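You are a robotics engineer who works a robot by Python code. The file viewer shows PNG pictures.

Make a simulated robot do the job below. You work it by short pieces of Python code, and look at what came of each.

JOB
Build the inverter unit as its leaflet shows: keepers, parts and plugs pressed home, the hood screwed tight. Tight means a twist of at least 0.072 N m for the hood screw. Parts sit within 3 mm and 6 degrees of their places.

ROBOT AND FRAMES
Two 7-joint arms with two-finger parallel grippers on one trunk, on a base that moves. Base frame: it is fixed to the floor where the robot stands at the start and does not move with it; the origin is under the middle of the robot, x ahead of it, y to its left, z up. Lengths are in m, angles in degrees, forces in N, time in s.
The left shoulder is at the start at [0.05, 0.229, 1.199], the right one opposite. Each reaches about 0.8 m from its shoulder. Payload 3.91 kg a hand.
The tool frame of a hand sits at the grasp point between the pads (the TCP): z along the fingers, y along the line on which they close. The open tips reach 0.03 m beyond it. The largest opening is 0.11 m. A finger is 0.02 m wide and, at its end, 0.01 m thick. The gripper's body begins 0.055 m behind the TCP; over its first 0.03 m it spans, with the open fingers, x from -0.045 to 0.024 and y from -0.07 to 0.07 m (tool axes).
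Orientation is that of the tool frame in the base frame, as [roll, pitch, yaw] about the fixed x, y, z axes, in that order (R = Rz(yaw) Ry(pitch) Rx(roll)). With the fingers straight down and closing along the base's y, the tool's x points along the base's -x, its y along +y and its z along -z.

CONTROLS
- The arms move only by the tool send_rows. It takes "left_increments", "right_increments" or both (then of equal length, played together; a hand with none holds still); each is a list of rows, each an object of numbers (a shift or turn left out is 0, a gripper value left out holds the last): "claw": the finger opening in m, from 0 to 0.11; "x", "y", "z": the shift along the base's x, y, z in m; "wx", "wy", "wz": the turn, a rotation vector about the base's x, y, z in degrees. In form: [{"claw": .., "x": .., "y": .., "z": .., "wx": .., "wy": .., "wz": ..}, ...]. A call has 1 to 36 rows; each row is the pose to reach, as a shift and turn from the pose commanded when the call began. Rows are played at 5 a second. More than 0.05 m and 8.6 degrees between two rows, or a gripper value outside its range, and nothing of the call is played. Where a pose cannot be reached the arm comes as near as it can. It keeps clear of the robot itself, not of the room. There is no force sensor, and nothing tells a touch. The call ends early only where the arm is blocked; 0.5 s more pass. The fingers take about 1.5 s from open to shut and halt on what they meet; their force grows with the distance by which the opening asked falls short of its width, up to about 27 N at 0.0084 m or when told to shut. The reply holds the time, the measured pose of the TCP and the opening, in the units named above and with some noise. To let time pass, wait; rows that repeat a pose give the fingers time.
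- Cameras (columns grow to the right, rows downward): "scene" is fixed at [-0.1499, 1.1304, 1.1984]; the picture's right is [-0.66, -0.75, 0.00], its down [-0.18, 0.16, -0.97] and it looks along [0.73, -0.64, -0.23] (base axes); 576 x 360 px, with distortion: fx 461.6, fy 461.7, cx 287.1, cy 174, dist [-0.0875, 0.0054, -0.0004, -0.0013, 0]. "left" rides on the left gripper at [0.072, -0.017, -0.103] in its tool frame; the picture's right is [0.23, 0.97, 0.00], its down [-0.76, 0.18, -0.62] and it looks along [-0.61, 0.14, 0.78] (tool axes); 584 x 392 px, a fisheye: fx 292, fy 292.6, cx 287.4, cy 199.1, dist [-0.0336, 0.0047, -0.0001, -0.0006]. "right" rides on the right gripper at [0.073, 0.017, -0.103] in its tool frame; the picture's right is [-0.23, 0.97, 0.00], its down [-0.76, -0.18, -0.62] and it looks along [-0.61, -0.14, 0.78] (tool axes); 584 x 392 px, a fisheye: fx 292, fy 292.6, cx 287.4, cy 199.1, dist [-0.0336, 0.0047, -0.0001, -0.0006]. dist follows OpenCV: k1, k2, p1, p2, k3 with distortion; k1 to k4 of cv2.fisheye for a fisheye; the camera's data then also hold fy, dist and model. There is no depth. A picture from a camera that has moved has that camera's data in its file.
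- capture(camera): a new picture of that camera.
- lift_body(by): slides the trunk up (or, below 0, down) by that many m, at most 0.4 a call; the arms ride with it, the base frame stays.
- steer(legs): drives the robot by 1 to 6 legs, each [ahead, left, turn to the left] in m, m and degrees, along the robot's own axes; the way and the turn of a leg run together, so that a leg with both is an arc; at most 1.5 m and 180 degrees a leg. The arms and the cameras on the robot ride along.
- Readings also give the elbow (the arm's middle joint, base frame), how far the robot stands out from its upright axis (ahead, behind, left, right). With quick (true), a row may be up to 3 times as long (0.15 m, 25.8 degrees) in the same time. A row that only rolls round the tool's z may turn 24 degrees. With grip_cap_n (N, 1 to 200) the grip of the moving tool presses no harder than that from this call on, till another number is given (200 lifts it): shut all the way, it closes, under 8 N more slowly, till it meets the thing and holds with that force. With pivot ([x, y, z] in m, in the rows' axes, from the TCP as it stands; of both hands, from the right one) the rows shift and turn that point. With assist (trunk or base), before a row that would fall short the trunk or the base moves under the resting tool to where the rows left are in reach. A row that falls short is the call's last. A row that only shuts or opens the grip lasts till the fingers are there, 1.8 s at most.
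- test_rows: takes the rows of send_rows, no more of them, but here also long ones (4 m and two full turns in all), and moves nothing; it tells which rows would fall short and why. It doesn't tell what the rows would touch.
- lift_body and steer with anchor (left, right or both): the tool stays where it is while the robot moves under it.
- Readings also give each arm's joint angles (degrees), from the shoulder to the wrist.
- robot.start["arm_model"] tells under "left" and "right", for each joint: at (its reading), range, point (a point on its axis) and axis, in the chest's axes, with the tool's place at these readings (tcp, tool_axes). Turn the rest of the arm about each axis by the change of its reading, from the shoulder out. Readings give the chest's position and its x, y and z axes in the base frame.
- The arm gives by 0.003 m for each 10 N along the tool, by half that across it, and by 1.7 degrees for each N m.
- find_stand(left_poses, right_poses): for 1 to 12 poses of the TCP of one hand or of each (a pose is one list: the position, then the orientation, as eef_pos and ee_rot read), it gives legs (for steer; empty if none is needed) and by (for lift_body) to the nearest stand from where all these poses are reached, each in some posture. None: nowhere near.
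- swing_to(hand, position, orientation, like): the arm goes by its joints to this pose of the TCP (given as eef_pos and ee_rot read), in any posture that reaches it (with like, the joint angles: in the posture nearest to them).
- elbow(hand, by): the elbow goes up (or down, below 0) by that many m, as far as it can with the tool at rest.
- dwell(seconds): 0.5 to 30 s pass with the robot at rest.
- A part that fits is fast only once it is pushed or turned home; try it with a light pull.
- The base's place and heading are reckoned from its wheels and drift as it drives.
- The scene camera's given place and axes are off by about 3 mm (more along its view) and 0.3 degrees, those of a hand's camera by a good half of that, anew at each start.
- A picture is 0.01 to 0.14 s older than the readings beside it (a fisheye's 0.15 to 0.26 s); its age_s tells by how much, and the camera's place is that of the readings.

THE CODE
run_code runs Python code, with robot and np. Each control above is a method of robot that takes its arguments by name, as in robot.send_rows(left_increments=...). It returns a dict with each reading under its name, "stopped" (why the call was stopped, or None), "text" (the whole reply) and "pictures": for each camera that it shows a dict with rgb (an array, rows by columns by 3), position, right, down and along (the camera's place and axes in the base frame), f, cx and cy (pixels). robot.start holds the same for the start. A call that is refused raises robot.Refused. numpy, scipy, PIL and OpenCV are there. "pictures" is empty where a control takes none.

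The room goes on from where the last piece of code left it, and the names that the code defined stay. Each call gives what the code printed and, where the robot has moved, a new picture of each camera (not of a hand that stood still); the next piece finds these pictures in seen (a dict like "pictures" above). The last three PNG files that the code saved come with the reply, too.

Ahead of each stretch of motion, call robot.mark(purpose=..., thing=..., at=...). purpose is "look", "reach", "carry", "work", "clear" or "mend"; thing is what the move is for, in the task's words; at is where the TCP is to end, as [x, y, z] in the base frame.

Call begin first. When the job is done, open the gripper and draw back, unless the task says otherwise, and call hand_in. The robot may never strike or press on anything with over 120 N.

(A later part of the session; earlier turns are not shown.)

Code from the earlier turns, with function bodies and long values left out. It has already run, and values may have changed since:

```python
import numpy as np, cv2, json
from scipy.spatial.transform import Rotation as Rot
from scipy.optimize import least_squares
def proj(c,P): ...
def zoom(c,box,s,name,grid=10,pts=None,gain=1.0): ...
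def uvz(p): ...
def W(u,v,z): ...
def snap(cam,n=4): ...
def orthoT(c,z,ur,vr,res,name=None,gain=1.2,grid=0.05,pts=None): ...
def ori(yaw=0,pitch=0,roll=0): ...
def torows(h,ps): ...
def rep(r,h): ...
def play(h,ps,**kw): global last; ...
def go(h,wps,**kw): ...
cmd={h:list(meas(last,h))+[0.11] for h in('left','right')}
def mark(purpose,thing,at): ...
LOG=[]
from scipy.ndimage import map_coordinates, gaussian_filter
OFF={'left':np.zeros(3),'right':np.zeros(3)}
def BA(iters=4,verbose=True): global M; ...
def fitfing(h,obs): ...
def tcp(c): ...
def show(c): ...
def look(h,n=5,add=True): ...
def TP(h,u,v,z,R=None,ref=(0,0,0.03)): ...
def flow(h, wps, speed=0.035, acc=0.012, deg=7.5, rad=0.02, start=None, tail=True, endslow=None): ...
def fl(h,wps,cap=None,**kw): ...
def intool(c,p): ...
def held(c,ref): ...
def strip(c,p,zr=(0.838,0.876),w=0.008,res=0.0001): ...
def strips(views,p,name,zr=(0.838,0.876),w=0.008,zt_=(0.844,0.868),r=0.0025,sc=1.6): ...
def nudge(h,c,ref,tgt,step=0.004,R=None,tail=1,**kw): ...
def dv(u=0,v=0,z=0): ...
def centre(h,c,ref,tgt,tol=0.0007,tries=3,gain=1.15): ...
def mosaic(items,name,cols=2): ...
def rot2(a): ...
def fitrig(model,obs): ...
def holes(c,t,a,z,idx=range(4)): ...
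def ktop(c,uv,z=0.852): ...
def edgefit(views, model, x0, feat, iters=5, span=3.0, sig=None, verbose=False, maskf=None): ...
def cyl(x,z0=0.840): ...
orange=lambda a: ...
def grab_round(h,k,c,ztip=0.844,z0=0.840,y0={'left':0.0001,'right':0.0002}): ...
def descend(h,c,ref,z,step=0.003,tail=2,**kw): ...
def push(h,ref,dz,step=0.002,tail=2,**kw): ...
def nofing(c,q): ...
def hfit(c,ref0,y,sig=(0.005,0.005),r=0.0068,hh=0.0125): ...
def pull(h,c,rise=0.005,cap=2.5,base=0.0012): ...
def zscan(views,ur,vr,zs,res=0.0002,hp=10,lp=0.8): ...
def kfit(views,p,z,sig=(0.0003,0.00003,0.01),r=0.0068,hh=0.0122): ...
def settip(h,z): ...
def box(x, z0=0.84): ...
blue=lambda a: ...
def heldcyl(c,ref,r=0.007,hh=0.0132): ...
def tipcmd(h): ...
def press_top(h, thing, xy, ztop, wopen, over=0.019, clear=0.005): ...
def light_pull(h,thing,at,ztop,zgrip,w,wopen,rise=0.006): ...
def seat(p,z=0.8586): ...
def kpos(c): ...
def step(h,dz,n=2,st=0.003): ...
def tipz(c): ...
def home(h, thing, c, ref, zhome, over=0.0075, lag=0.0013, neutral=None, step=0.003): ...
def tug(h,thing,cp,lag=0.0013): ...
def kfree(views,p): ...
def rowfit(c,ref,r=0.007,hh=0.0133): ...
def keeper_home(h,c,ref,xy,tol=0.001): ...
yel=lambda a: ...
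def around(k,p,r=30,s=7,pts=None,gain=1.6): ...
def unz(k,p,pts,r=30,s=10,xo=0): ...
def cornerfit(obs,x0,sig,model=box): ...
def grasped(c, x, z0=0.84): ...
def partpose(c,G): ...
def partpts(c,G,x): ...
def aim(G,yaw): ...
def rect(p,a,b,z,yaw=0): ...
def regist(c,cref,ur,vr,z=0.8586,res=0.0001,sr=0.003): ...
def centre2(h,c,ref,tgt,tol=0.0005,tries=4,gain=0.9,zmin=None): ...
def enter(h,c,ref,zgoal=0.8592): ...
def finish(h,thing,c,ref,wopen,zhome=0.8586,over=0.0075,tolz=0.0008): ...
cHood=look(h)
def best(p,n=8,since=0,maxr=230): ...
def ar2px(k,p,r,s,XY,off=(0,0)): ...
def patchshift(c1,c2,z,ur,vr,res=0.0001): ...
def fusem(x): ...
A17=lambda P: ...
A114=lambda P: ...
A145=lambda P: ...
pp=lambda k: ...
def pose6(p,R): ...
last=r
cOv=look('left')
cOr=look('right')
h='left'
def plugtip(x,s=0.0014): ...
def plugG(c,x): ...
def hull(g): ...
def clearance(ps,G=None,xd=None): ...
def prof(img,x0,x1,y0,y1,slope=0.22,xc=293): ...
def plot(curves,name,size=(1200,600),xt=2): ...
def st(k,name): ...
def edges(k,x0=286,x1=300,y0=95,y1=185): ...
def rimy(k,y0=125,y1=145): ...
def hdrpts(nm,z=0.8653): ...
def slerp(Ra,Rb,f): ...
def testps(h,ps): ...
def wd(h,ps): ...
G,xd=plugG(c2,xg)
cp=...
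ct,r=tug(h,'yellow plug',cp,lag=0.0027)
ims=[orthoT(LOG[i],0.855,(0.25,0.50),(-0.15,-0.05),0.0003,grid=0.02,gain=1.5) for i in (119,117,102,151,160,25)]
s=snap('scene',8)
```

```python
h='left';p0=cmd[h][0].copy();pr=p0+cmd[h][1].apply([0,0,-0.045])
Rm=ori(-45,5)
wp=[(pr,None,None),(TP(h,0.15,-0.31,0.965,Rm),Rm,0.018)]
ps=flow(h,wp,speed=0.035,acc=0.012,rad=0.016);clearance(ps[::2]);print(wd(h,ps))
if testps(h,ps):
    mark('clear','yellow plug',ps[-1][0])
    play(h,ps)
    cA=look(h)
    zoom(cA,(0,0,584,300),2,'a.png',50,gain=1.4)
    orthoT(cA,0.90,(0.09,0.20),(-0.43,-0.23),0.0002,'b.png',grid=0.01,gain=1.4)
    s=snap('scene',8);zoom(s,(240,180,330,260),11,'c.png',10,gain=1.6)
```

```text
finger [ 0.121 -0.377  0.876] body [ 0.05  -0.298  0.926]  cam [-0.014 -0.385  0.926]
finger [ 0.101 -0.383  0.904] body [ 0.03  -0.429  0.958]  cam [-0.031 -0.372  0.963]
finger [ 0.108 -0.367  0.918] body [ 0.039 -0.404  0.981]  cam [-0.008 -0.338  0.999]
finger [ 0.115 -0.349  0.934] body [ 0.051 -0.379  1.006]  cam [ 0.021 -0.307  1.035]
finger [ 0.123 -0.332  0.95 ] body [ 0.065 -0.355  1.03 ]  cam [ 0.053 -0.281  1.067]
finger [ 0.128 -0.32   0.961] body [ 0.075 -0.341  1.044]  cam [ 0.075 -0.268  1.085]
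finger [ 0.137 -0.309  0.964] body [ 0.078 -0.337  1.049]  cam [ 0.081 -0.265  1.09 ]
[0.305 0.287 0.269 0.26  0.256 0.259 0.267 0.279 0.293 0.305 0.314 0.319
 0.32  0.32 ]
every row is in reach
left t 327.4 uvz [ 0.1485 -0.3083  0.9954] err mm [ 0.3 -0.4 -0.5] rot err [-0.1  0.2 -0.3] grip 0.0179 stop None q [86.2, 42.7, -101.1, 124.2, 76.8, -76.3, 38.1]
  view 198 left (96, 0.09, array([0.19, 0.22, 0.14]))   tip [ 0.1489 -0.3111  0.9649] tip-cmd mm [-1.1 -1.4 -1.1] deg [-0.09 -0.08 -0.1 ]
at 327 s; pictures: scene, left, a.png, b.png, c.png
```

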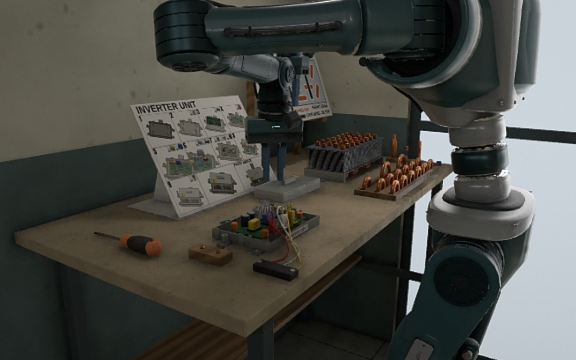

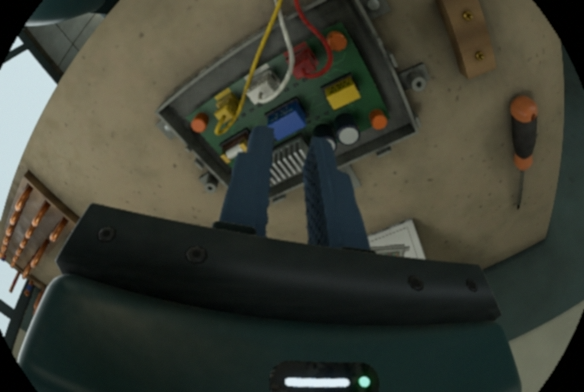

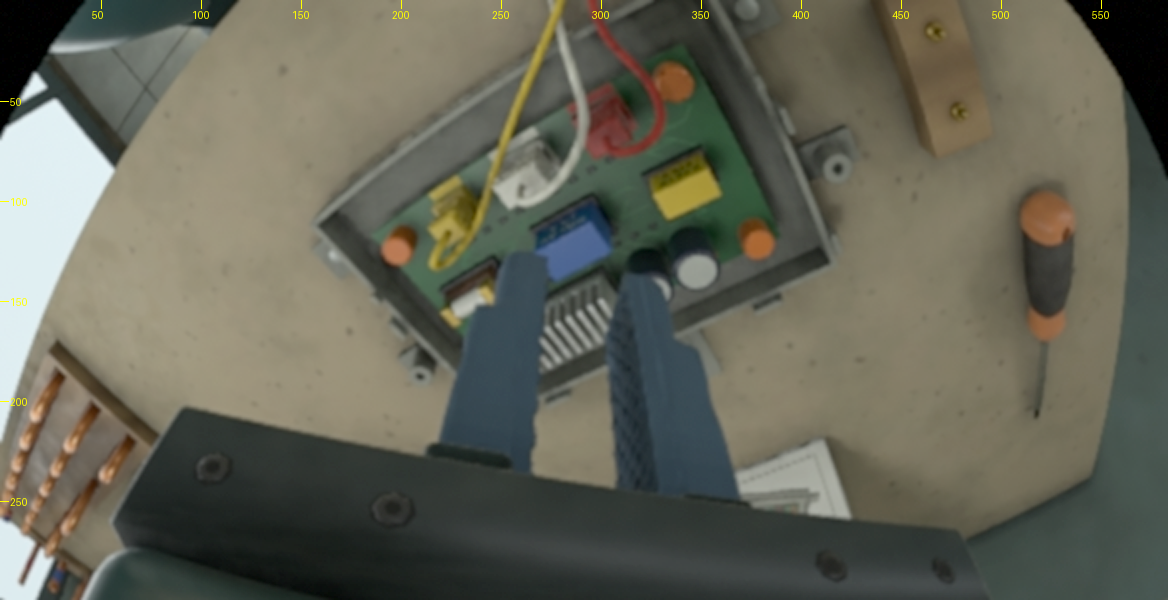

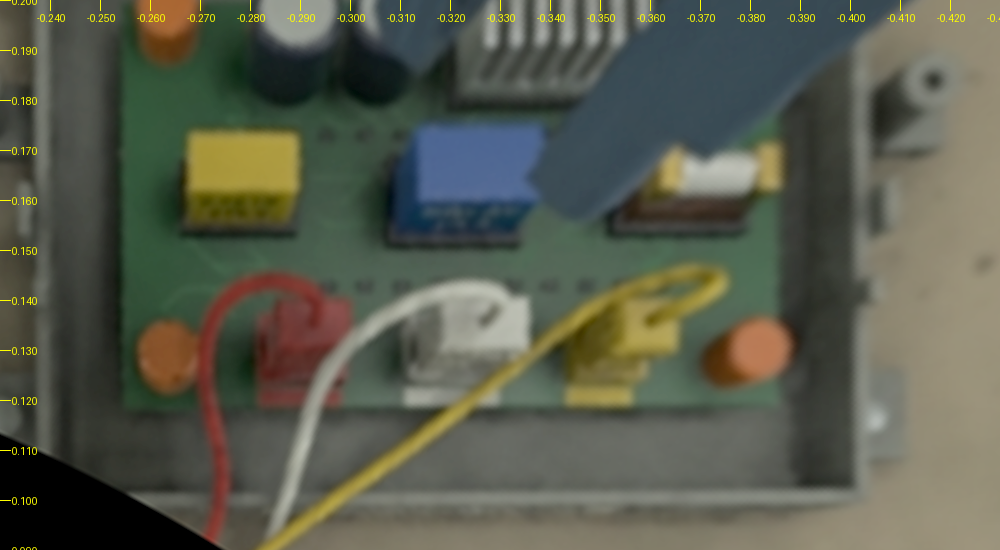

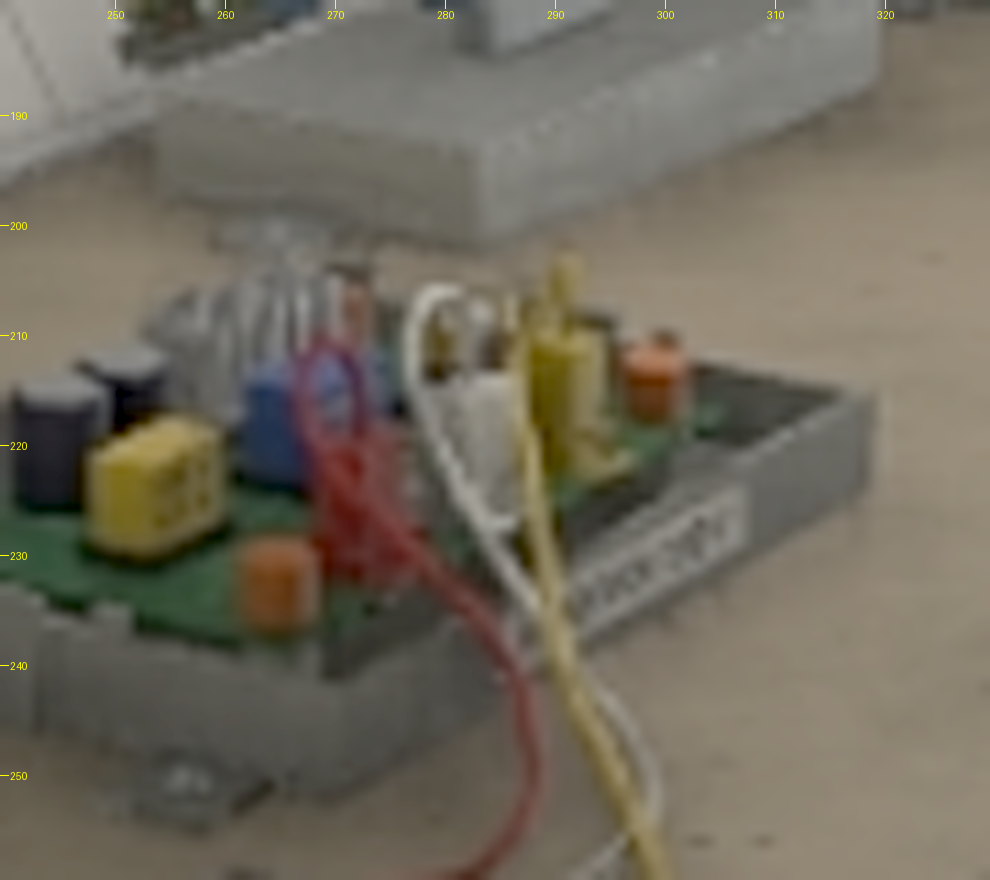

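```python
for nm,p in [('earL',(0.305,-0.50,0.842)),('earR',(0.305,-0.73,0.842)),('handle',(0.32,-0.62,0.885))]:
    print(nm,[(b[1],float(b[0]),b[3].astype(int).tolist()) for b in best(p,14)])
zoom(cOr,(200,0,370,170),6,'a.png',10,gain=1.2)
zoom(cHood,(190,0,380,225),5,'b.png',10,gain=1.2)
zoom(cOv,(20,100,200,215),6,'c.png',10,gain=1.2)
```

```text
earL [(39, 0.147, [183, 91]), (38, 0.177, [188, 85]), (0, 0.286, [412, 184]), (137, 0.311, [324, 201]), (28, 0.315, [25, 178]), (27, 0.318, [28, 178]), (124, 0.338, [64, 161]), (125, 0.338, [64, 163]), (123, 0.339, [65, 160]), (126, 0.339, [64, 162]), (194, 0.339, [154, 139]), (195, 0.339, [153, 138]), (196, 0.339, [153, 142]), (121, 0.34, [65, 158])]
earR [(0, 0.311, [187, 225]), (73, 0.331, [490, 174]), (195, 0.469, [21, 120]), (196, 0.469, [21, 124]), (192, 0.47, [23, 117]), (194, 0.47, [22, 121]), (191, 0.471, [24, 116]), (193, 0.471, [22, 120]), (197, 0.472, [24, 125]), (160, 0.485, [43, 137]), (185, 0.496, [10, 121]), (179, 0.497, [10, 117]), (180, 0.498, [11, 116]), (177, 0.5, [12, 113])]
handle [(39, 0.203, [20, 211]), (137, 0.212, [283, 117]), (38, 0.225, [40, 189]), (161, 0.345, [284, 72]), (160, 0.397, [83, 171]), (191, 0.402, [72, 157]), (192, 0.402, [71, 158]), (195, 0.402, [69, 162]), (196, 0.402, [69, 166]), (193, 0.403, [70, 161]), (194, 0.403, [70, 163]), (197, 0.404, [72, 166]), (179, 0.424, [53, 156]), (185, 0.424, [53, 160])]
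at 327 s; pictures: a.png, b.png, c.png
```

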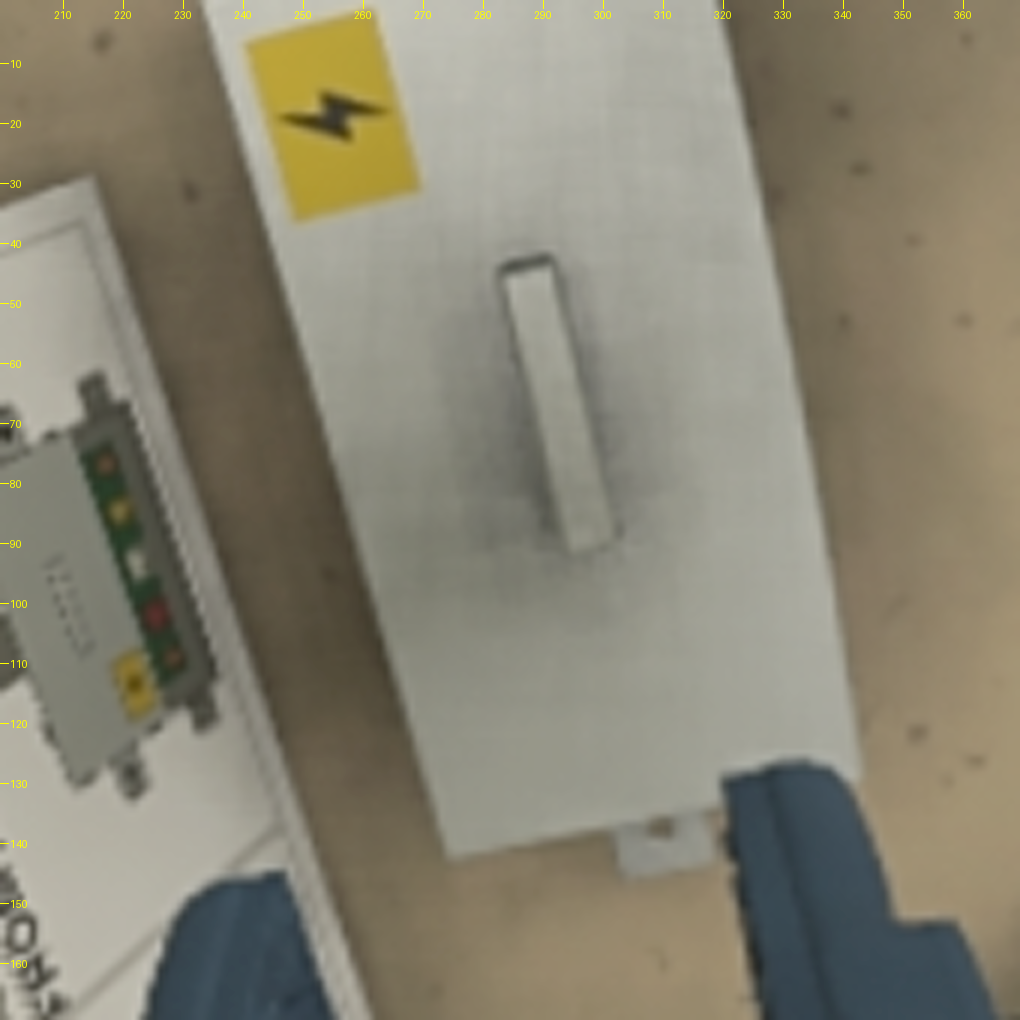

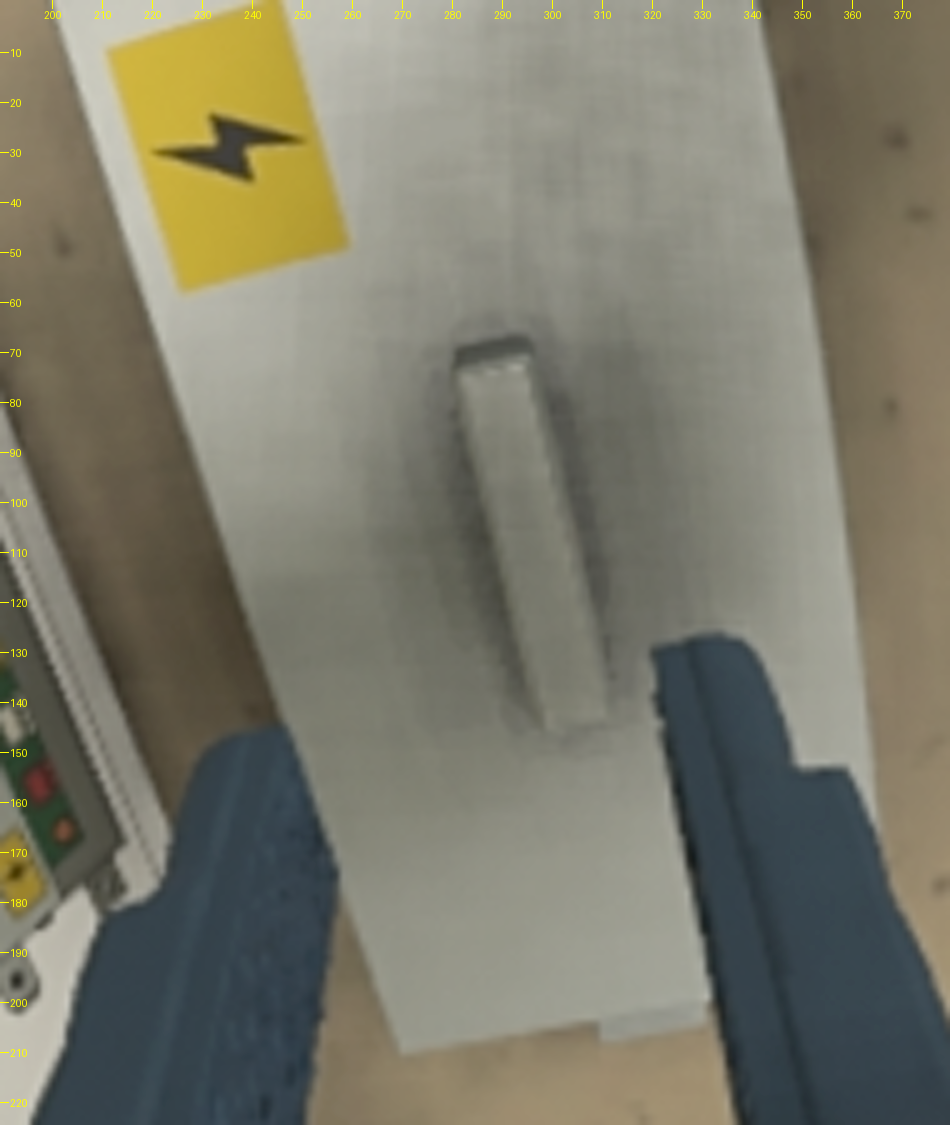

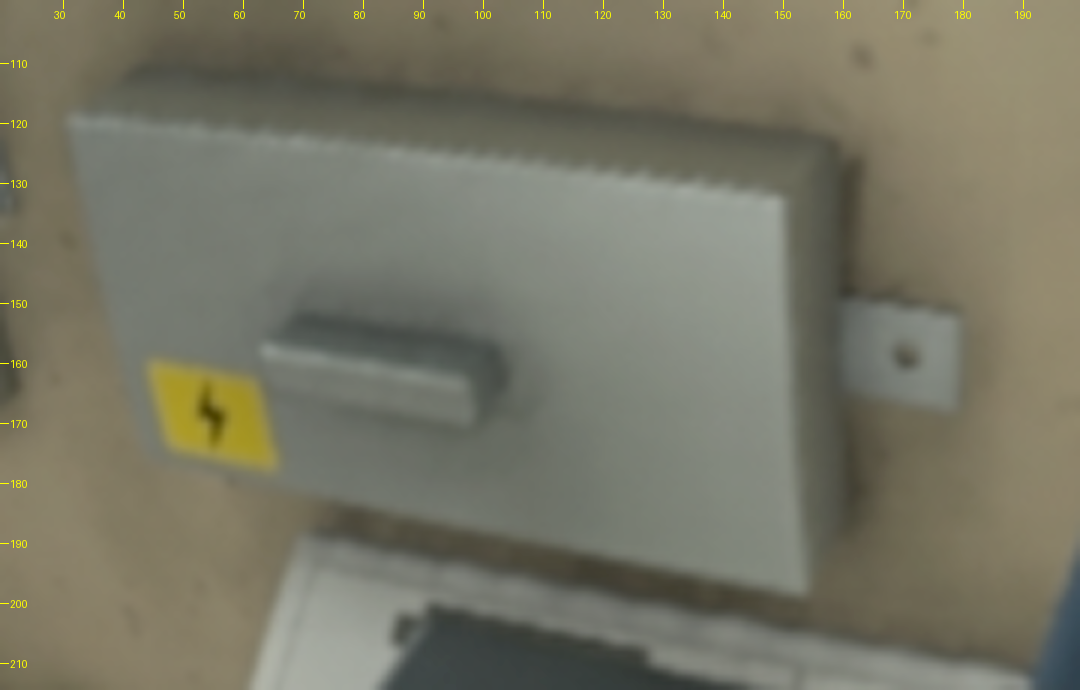

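```python
def hoodloc(x):
    hu,hv,H,du,ku,kv,kh,eu,ev,ez,ew,el=x[3:15];d={}
    for a,an in((-1,'f'),(1,'b')):
        for b,bn in((1,'l'),(-1,'r')):
            d['t'+an+bn]=(a*hu,b*hv,H);d['b'+an+bn]=(a*hu,b*hv,0);d['k'+an+bn]=(du+a*ku,b*kv,kh);d['j'+an+bn]=(du+a*ku,b*kv,H);d['e'+an+bn]=(eu+a*ew,b*el,ez)
    d['hl']=(eu,ev,ez);d['hr']=(eu,-ev,ez);return d
def hoodpts(x,z0=0.840):
    R=rot2(np.degrees(x[2]));return {n:W(*(np.array(x[:2])+R@p[:2]),z0+p[2]) for n,p in hoodloc(x).items()}
HO=[(cOr,dict(tbl=(274.3,143),kbr=(283,44.8),kfr=(292,43),kbl=(294.7,91.5),kfl=(302.7,89.3),ebl=(303.3,146.3),efl=(319,143.3))),
    (cHood,dict(tbl=(269.8,210.8),kbr=(281,73.5),kfr=(296,70.5),kbl=(298.8,146.8),kfl=(311.5,144.3),jbr=(280.5,68.7),jfr=(296,66.5),ebl=(309.8,208))),
    (cOv,dict(tfr=(31,118.3),tfl=(150.3,132),tbl=(154.2,199),tbr=(44,176),bfl=(159.3,122.3),kfr=(62.8,156.5),kfl=(97.5,162),kbl=(98.8,170.7),efl=(179.7,151.3),ebl=(179,168.3),hl=(170.5,158.7)))]
HE=[(cHood,'tfl','tfr',(342,1)),(cHood,'tfl','tfr',(356,80)),(cHood,'tbl','tbr',(201.5,1)),(cHood,'tbl','tbr',(230.5,98)),(cOr,'tfl','tfr',(319.3,1)),(cOr,'tfl','tfr',(342.5,123)),(cOr,'tbl','tbr',(233.5,1))]
def edist(k,A,B,p):
    Q=proj(k,A+(B-A)*np.linspace(-0.1,1.1,200)[:,None]);i=min(np.linalg.norm(Q-p,axis=1).argmin(),198);d=Q[i+1]-Q[i];d/=np.linalg.norm(d);return d[0]*(p[1]-Q[i][1])-d[1]*(p[0]-Q[i][0])
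def hres(x):
    P=hoodpts(x);return np.r_[np.concatenate([(proj(k,[P[n] for n in o])-np.array(list(o.values()))).ravel() for k,o in HO]),[edist(k,P[a],P[b],np.array(p)) for k,a,b,p in HE]]
r=least_squares(hres,[0.31,-0.617,0,0.047,0.099,0.03,0,0.005,0.028,0.045,-0.005,0.116,0.002,0.012,0.128],loss='soft_l1',f_scale=0.4,x_scale=1e-3);xh=r.x
print(dict(zip('u v yaw hu hv H du ku kv kh eu ev ez ew el'.split(),xh.round(4).tolist())),np.degrees(xh[2]),np.abs(r.fun).max())
P=np.array(list(hoodpts(xh).values()))
mosaic([around(LOG[i],p,45,5,gain=1.3,pts=proj(LOG[i],P)) for i,p in ((39,(0.305,-0.50,0.842)),(38,(0.305,-0.50,0.842)),(0,(0.305,-0.50,0.842)),(0,(0.305,-0.72,0.85)),(73,(0.305,-0.72,0.85)),(195,(0.305,-0.51,0.85)))],'a.png',3)
mosaic([orthoT(LOG[i],0.863,(0.14,0.27),vr,0.00018,grid=0.01,gain=1.6) for i,vr in ((107,(-0.26,-0.195)),(29,(-0.26,-0.195)),(160,(-0.26,-0.195)),(160,(-0.47,-0.405)))],'b.png',4)
mosaic([orthoT(LOG[i],0.863,(0.14,0.27),(-0.47,-0.405),0.00018,grid=0.01,gain=1.6) for i in (6,10,157,198)],'c.png',4)
```

```text
{'u': 0.3089, 'v': -0.6221, 'yaw': -0.0058, 'hu': 0.0478, 'hv': 0.0998, 'H': 0.0287, 'du': -0.0002, 'ku': 0.0053, 'kv': 0.0296, 'kh': 0.0437, 'eu': -0.0003, 'ev': 0.1156, 'ez': 0.0026, 'ew': 0.0121, 'el': 0.1278} -0.3314616800312376 1.373132233657368
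at 327 s; pictures: a.png, b.png, c.png
```

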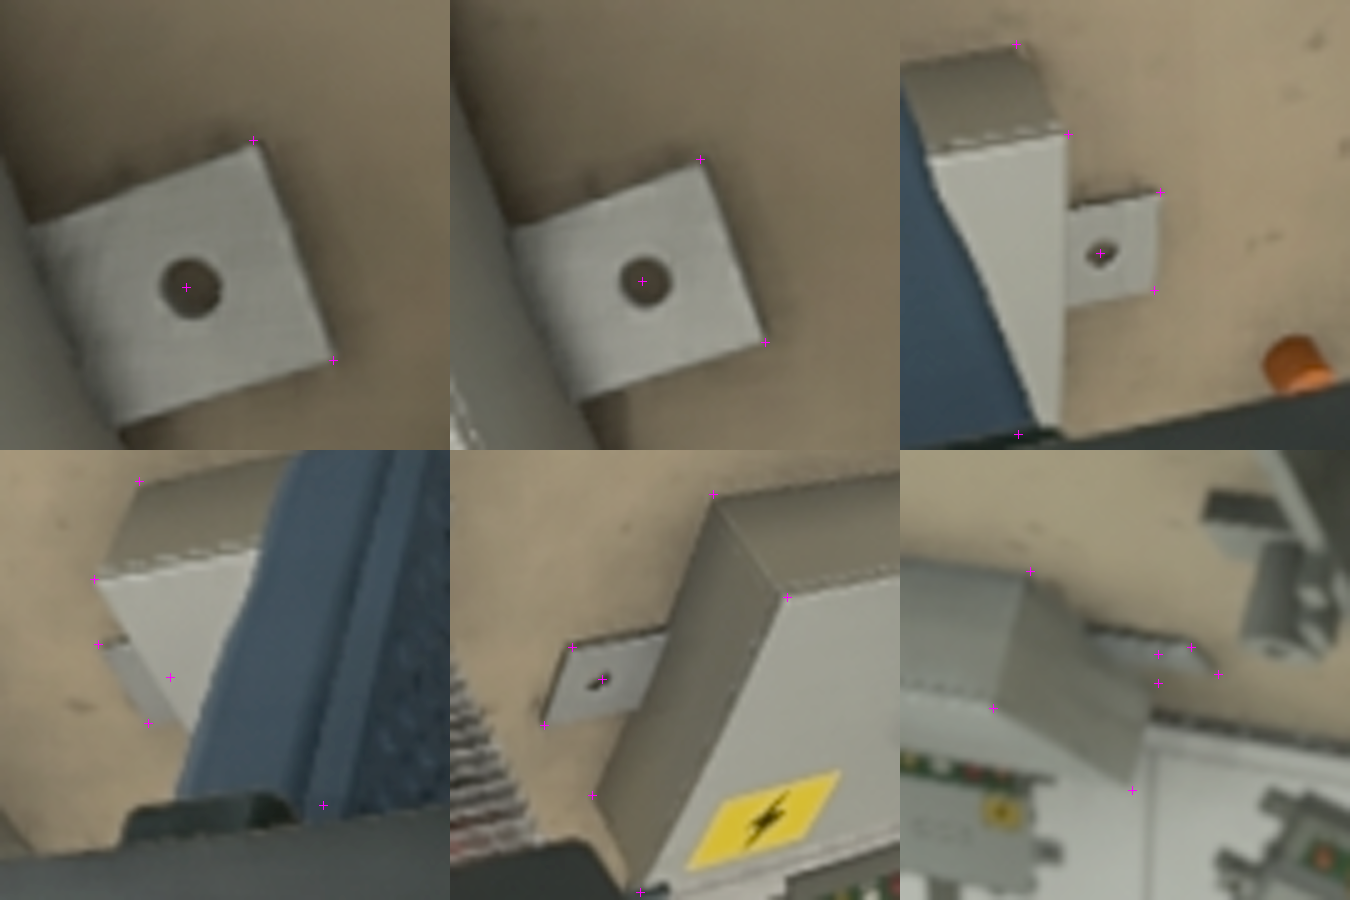

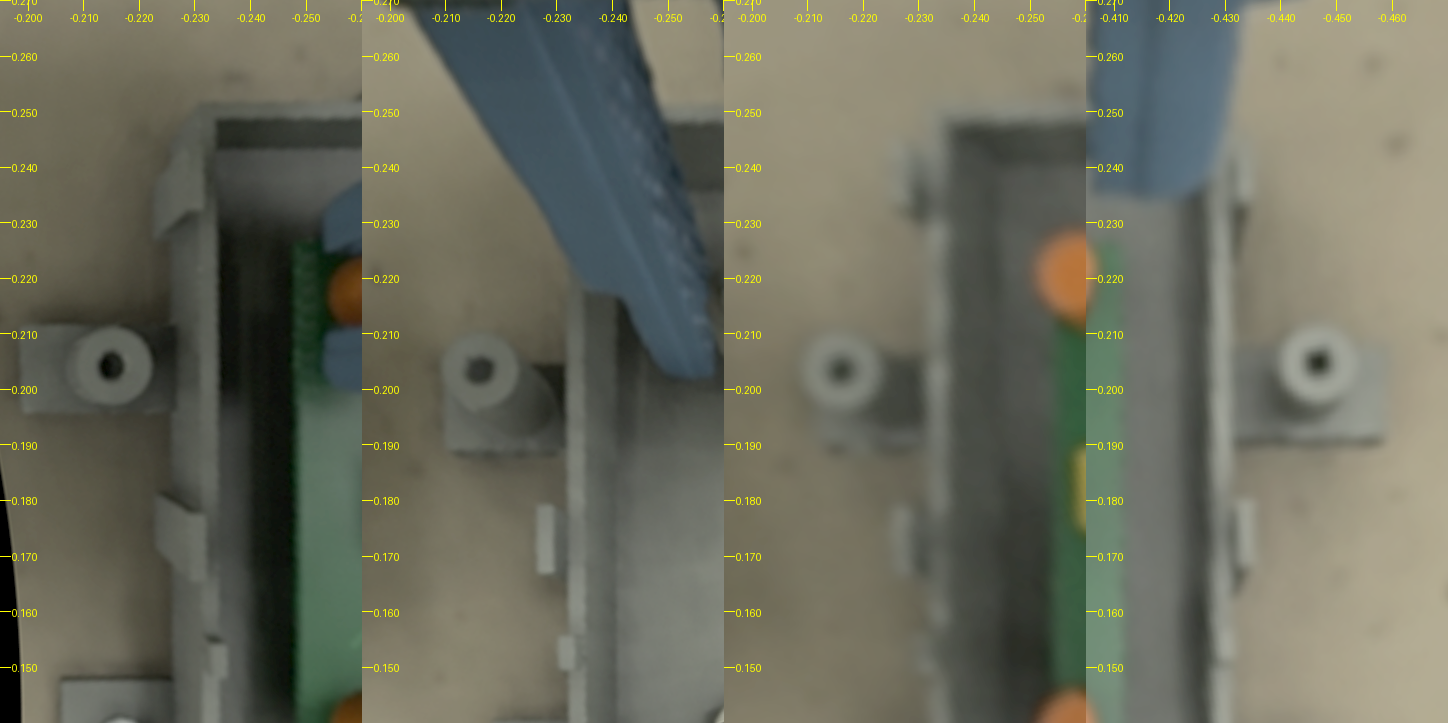

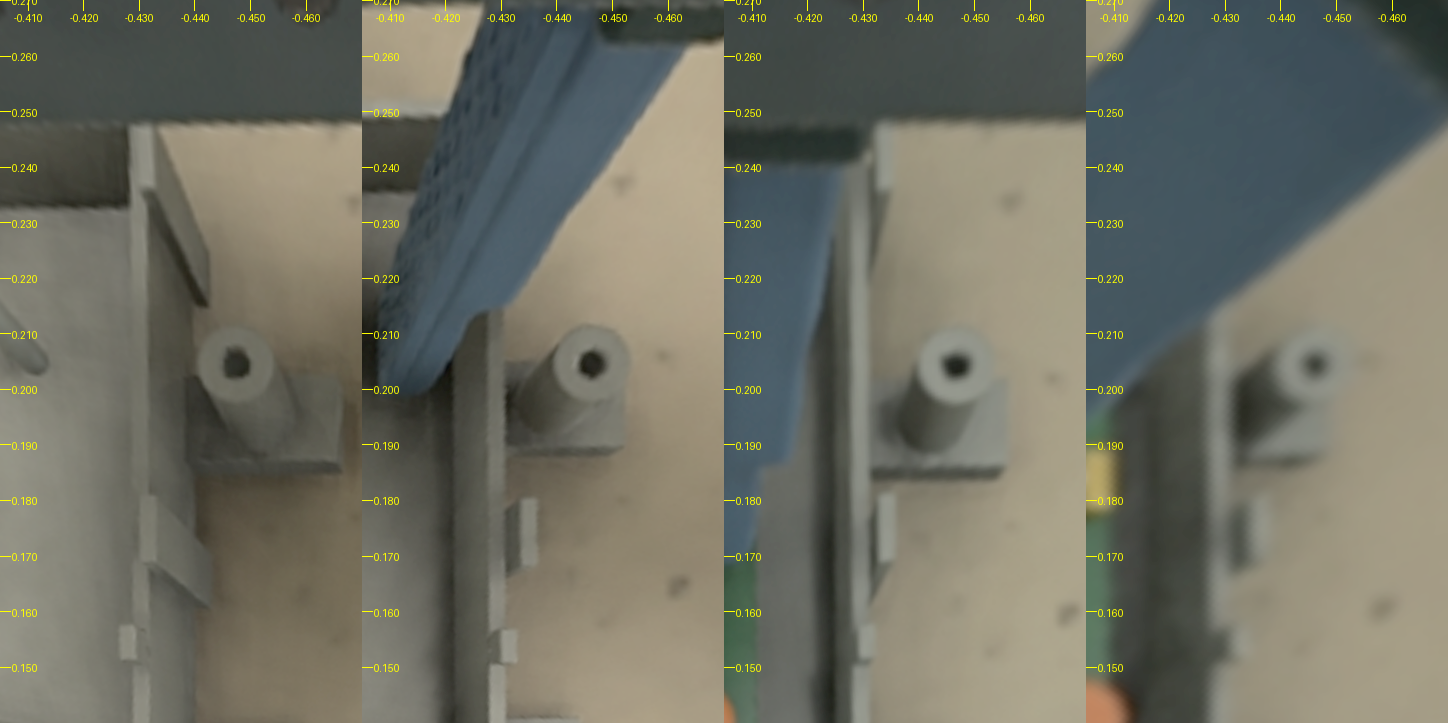

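```python
BOSS={'left':(0.2041,-0.2153),'right':(0.2054,-0.4470)};HOODC=(0.2047,-0.3312)
def play2(psl,psr,**kw):
    global last
    n=max(len(psl),len(psr));psl=psl+[psl[-1]]*(n-len(psl));psr=psr+[psr[-1]]*(n-len(psr))
    while psl:
        m=len(psl) if len(psl)<=36 else 30
        a,psl,b,psr=psl[:m],psl[m:],psr[:m],psr[m:]
        r=robot.send_rows(left_increments=torows('left',a),right_increments=torows('right',b),**kw);last=r;cmd['left']=list(a[-1]);cmd['right']=list(b[-1])
        if r['stopped'] or 'short' in r['text']: print(r['text']);raise RuntimeError('stopped')
    rep(r,'left');rep(r,'right');return r
OFF['left']=dv(-0.0007,-0.0003,-0.001);OFF['right']=dv(0.0003,-0.0004,0.0003)
Rl=ori(-90,15);psl=flow('left',[(TP('left',0.195,-0.105,0.91,Rl),Rl,0.04)],speed=0.035,acc=0.012)
Rg=ori(90+np.degrees(xh[2]),0);pg=TP('right',xh[0]+xh[6],xh[1],0.8725,Rg)
psr=flow('right',[(pg+dv(z=0.06),Rg,0.024),(pg,Rg,0.024)],speed=0.035,acc=0.012)
if testps('left',psl) and testps('right',psr):
    mark('reach','hood',pg)
    play2(psl+[psl[-1]],psr+[psr[-1]])
    cL=look('left');cg=look('right')
    zoom(cL,(0,0,584,300),2,'a.png',50,gain=1.4,pts=proj(cL,[W(*BOSS['left'],0.8615)]))
    zoom(cg,(100,0,500,270),3,'b.png',20,gain=1.2,pts=proj(cg,np.array(list(hoodpts(xh).values()))))
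```

```text
every row is in reach
every row is in reach
left t 330.1 uvz [ 0.1952 -0.0969  0.9391] err mm [-0.5  0.  -0.9] rot err [ 0.1 -0.1 -0.2] grip 0.0399 stop None q [79.2, 72.1, -102.4, 102.8, 95.5, -61.2, -63.5]
right t 330.1 uvz [ 0.3088 -0.6204  0.9025] err mm [0.4 1.3 0.3] rot err [-0.   0.1 -0.3] grip 0.0241 stop None q [78.8, 32.5, -103.5, 77.2, -95.4, 68.9, 137.3]
  view 199 left (82, 0.11, array([0.12, 0.15, 0.13]))   tip [ 0.1951 -0.1037  0.9098] tip-cmd mm [-0.6  1.  -1.2] deg [ 0.06 -0.16 -0.26]
  view 200 right (52, 0.11, array([0.21, 0.22, 0.2 ]))   tip [ 0.3099 -0.6215  0.8737] tip-cmd mm [1.5 0.2 1.5] deg [ 0.05 -0.15 -0.34]
at 330 s; pictures: scene, right, left, a.png, b.png
```

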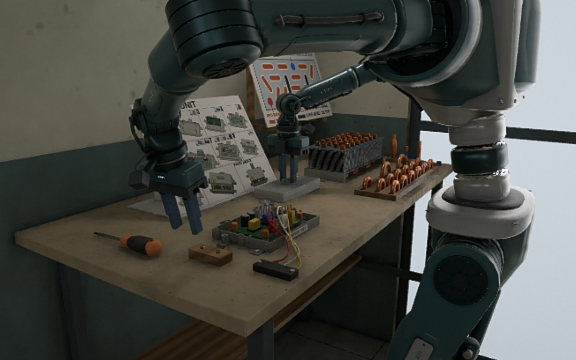

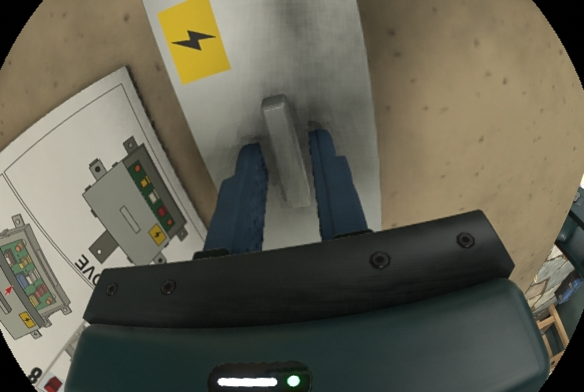

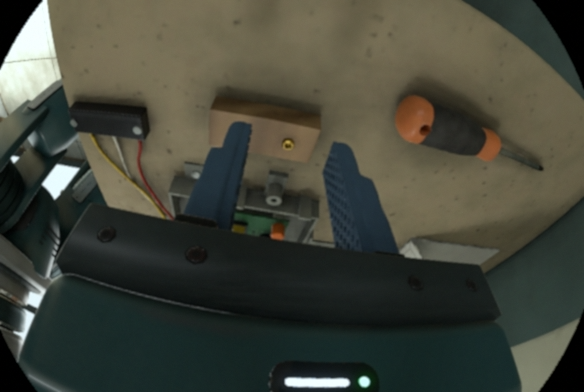

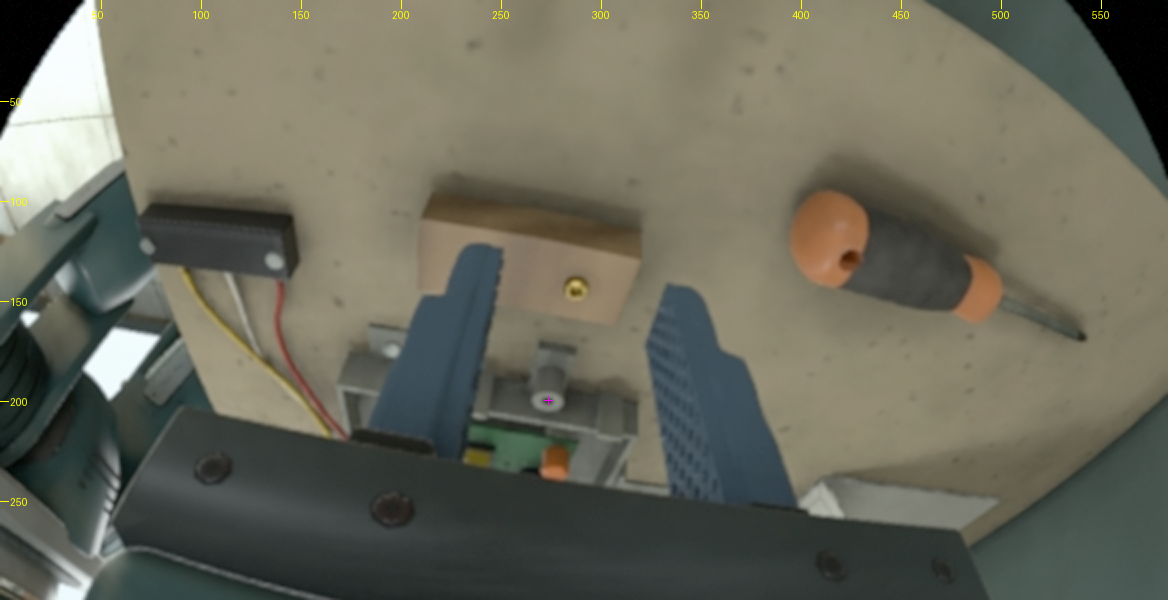

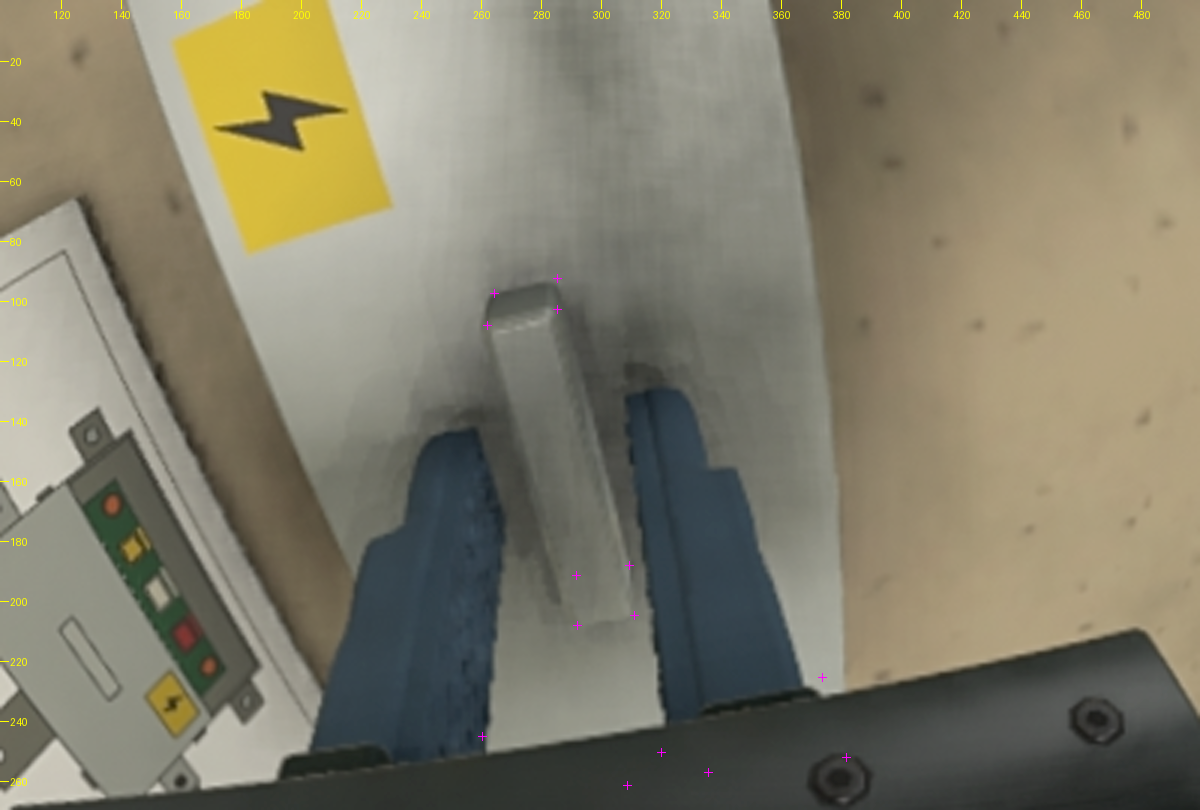

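```python
h='right'
go(h,[(cmd[h][0]+dv(-0.0011,-0.0003,-0.001),None,0.018),(None,None,0.0),(None,None,None)])
c2=look(h)
def topshift(c1,c2_,z,boxes):
    return [patchshift(c1,c2_,z,ur,vr,0.0001) for ur,vr in boxes]
print(topshift(cg,c2,0.8687,[((0.325,0.352),(-0.690,-0.668))]))
mosaic([orthoT(k,0.8687,(0.25,0.37),(-0.70,-0.52),0.0003,grid=0.01,gain=1.1,pts=[uvz(p) for p in rect(xh[:2],xh[3],0.06,0.8687,np.degrees(xh[2]))]+[uvz(p) for p in rect(xh[:2],xh[3],0.03,0.8687,np.degrees(xh[2]))]) for k in(cg,c2)],'a.png',2)
```

```text
right t 331.0 uvz [ 0.3072 -0.6214  0.9013] err mm [-0.1  0.6  0.1] rot err [-0.   0.1 -0.3] grip 0.0114 stop None q [78.6, 32.8, -103.6, 77.6, -95.5, 68.8, 137.4]
  view 201 right (53, 0.12, array([0.22, 0.22, 0.27]))   tip [ 0.3084 -0.6224  0.8722] tip-cmd mm [ 1.1 -0.5  1. ] deg [ 0.08 -0.14 -0.28]
[array([-0.96, -0.05,  0.99])]
at 331 s; pictures: scene, right, a.png
```

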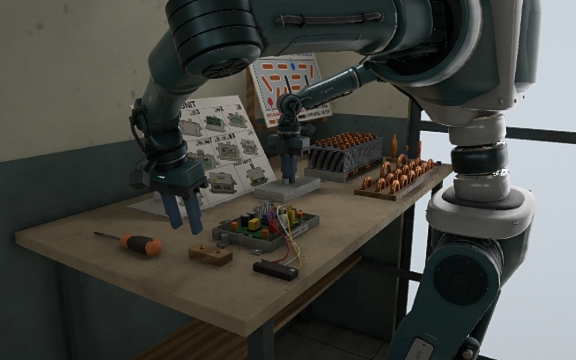

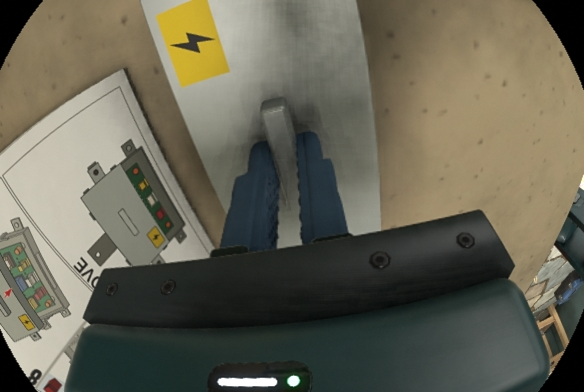

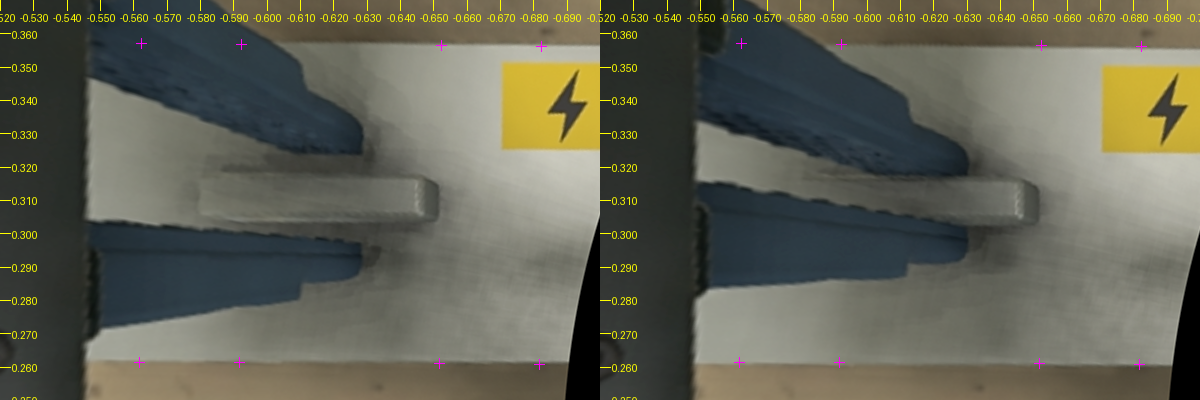

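```python
def blueness(img): a=img.astype(float)+1;return a[...,2]/a[...,0]
def lineedge(k,z,u0,vs,feat,sgn,span=0.004):
    f=cv2.GaussianBlur(feat(k['rgb']),(0,0),0.5);out=[]
    for v in vs:
        us=np.arange(-span,span,0.00005)+u0;g=0
        for dvv in np.linspace(-0.002,0.002,5):
            q=proj(k,[W(u,v+dvv,z) for u in us]);g=g+map_coordinates(f,[q[:,1],q[:,0]],order=3,mode='nearest')
        d=sgn*np.gradient(g);w=np.clip(d-0.5*d.max(),0,None);out.append(w@us/w.sum())
    return np.array(out)
lum=lambda im:im.astype(float)[...,2]
for k in(cHood,cg,c2):
    vf=np.linspace(-0.685,-0.555,14);vb=np.linspace(-0.69,-0.60,10)
    ef=lineedge(k,0.8687,0.2612,vf,lum,1);eb=lineedge(k,0.8687,0.3565,vb,lum,-1)
    pf_=np.polyfit(vf+0.6221,ef,1);pb_=np.polyfit(vb+0.6221,eb,1)
    print('centre',round((pf_[1]+pb_[1])/2,5),'half',round((pb_[1]-pf_[1])/2,5),'yaw',np.degrees([-pf_[0],-pb_[0]]).round(2),np.abs(np.polyval(pf_,vf+0.6221)-ef).max().round(5),np.abs(np.polyval(pb_,vb+0.6221)-eb).max().round(5))
```

```text
centre 0.30925 half 0.04762 yaw [-0.11 -0.63] 0.00061 0.00019
centre 0.30934 half 0.0477 yaw [-0.22 -0.35] 0.0002 0.00073
centre 0.30859 half 0.04776 yaw [-0.19 -0.76] 0.00028 6e-05
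at 331 s; pictures: none, as the robot has not moved
```

```python
xhg=xh.copy();xhg[0]=0.3086;xhg[1]=-0.6222;xhg[2]=np.radians(-0.53)
G=grasped(c2,xhg);ref=G[0];GH=G;print(ref*1000)
HL=np.array(list(hoodloc(xh).values()));HN=list(hoodloc(xh).keys())
def hoodat(p,R,G): return p+R.apply(G[0]+G[1].apply(HL))
Rt=aim(G,180.32);p0=cmd[h][0].copy();R0_=cmd[h][1];OFF['right']=dv(0.0005,-0.0004,0.0003)
pt=TP(h,*HOODC,0.875,Rt,ref);zc=p0[2]+0.09
def rz(a): return Rot.from_euler('z',a,degrees=True)
wp=[(W(0.295,-0.62,zc),R0_,None),(W(0.255,-0.53,zc),rz(90)*R0_,None),(W(0.212,-0.345,zc),Rt,None),(pt+dv(u=0.002,z=0.045),Rt,None),(pt,Rt,None)]
ps=flow(h,wp,speed=0.035,acc=0.01,rad=0.02,deg=8)
for p,R,g in ps[::2]:
    Q=np.array([uvz(a) for a in hoodat(p,R,G)]);print('zmin',Q[:,2].min().round(3),'u',Q[:,0].min().round(3),Q[:,0].max().round(3),'v',Q[:,1].min().round(3),Q[:,1].max().round(3),'leaflet gap',(0.393+0.55*(Q[:,2]-0.84)-Q[:,0]).min().round(3))
print(len(ps));ok=testps(h,ps)
```

```text
[-0.20115435 -0.07126995 62.24335235]
zmin 0.848 u 0.258 0.354 v -0.749 -0.494 leaflet gap 0.043
zmin 0.897 u 0.251 0.348 v -0.748 -0.493 leaflet gap 0.077
zmin 0.929 u 0.23 0.353 v -0.74 -0.483 leaflet gap 0.089
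zmin 0.929 u 0.2 0.368 v -0.718 -0.474 leaflet gap 0.074
zmin 0.929 u 0.177 0.378 v -0.688 -0.473 leaflet gap 0.064
zmin 0.929 u 0.158 0.382 v -0.661 -0.468 leaflet gap 0.062
zmin 0.929 u 0.139 0.388 v -0.627 -0.471 leaflet gap 0.056
zmin 0.929 u 0.128 0.384 v -0.587 -0.479 leaflet gap 0.059
zmin 0.929 u 0.122 0.376 v -0.572 -0.437 leaflet gap 0.067
zmin 0.929 u 0.123 0.36 v -0.562 -0.384 leaflet gap 0.083
zmin 0.929 u 0.129 0.339 v -0.544 -0.338 leaflet gap 0.103
zmin 0.929 u 0.134 0.319 v -0.525 -0.293 leaflet gap 0.123
zmin 0.929 u 0.147 0.291 v -0.503 -0.251 leaflet gap 0.151
zmin 0.928 u 0.164 0.26 v -0.474 -0.218 leaflet gap 0.181
zmin 0.897 u 0.157 0.254 v -0.459 -0.203 leaflet gap 0.171
zmin 0.876 u 0.156 0.253 v -0.459 -0.203 leaflet gap 0.16
zmin 0.875 u 0.156 0.252 v -0.459 -0.203 leaflet gap 0.16
33
right hand would fall short: row 28, 29, 30, 31, 32, 33 (row 28: joint 6, 7 at its end (1 is at the shoulder); short by 0.009 m and 157.0 degrees; another posture of the arm reaches the last pose; with assist the robot looks for a place from which the rows are in reach)
at 331 s; pictures: scene
```

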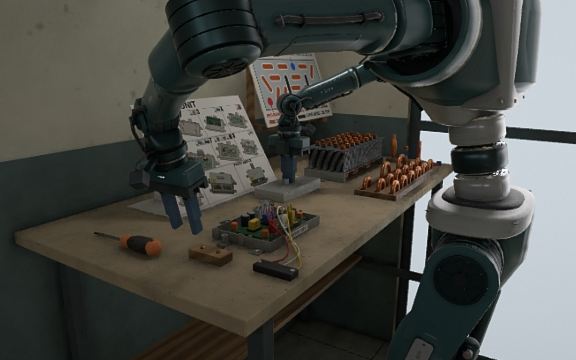

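```python
def torows(h,ps):
    p0,Q0,g0=cmd[h];rows=[];wp_=np.zeros(3)
    for p,R,g in ps:
        d=p-p0;w=np.degrees((R*Q0.inv()).as_rotvec());n=np.linalg.norm(w)
        if n>1e-6: w=min([w*(1+360*k/n) for k in(-1,0,1)],key=lambda a:np.linalg.norm(a-wp_))
        elif np.linalg.norm(wp_)>180: w=wp_/np.linalg.norm(wp_)*360
        wp_=w
        rows.append(dict(x=float(d[0]),y=float(d[1]),z=float(d[2]),wx=float(w[0]),wy=float(w[1]),wz=float(w[2]),claw=float(np.clip(g,0,0.11))))
    return rows
if testps(h,ps):
    mark('carry','hood',pt)
    play(h,ps+[ps[-1]])
    c=look(h);print(partpose(c,G));cL=look('left')
    P,R=tcp(c);Q=hoodat(P,R,G)
    zoom(c,(0,0,584,300),2,'a.png',50,gain=1.2,pts=proj(c,Q))
    zoom(cL,(220,150,340,245),9,'b.png',10,gain=1.5,pts=np.r_[proj(cL,Q),proj(cL,[W(*BOSS['left'],0.8615)])])
    print(patchshift(c2,c2,0.8687,(0.325,0.352),(-0.690,-0.668)))
    a,b=[k['rgb'][0:100,130:240].astype(np.float32).mean(2) for k in(c2,c)];print('label shift px',cv2.phaseCorrelate(a,b))
```

```text
every row is in reach
right t 337.9 uvz [ 0.2045 -0.3305  0.9374] err mm [0.1 0.  0.5] rot err [ 0.2  0.1 -0.1] grip 0.0114 stop None q [81.9, -5.1, -104.3, 74.7, -94.2, 74.8, -8.8]
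  view 202 right (51, 0.07, array([0.27, 0.23, 0.16]))   tip [ 0.2049 -0.3305  0.9065] tip-cmd mm [ 0.6  0.1 -0.4] deg [ 0.06  0.07 -0.18]
(array([ 0.2047, -0.3307,  0.8743]), array([-1.0000e-01,  9.0000e-02, -1.7986e+02]))
  view 203 left (77, 0.11, array([0.12, 0.15, 0.12]))   tip [ 0.1953 -0.1041  0.9099] tip-cmd mm [-0.4  0.6 -1.1] deg [ 0.09 -0.17 -0.19]
[ 0. -0.  1.]
label shift px ((-0.3729226608862177, -0.14412833658541047), 0.5283569405873616)
at 338 s; pictures: scene, right, a.png, b.png
```

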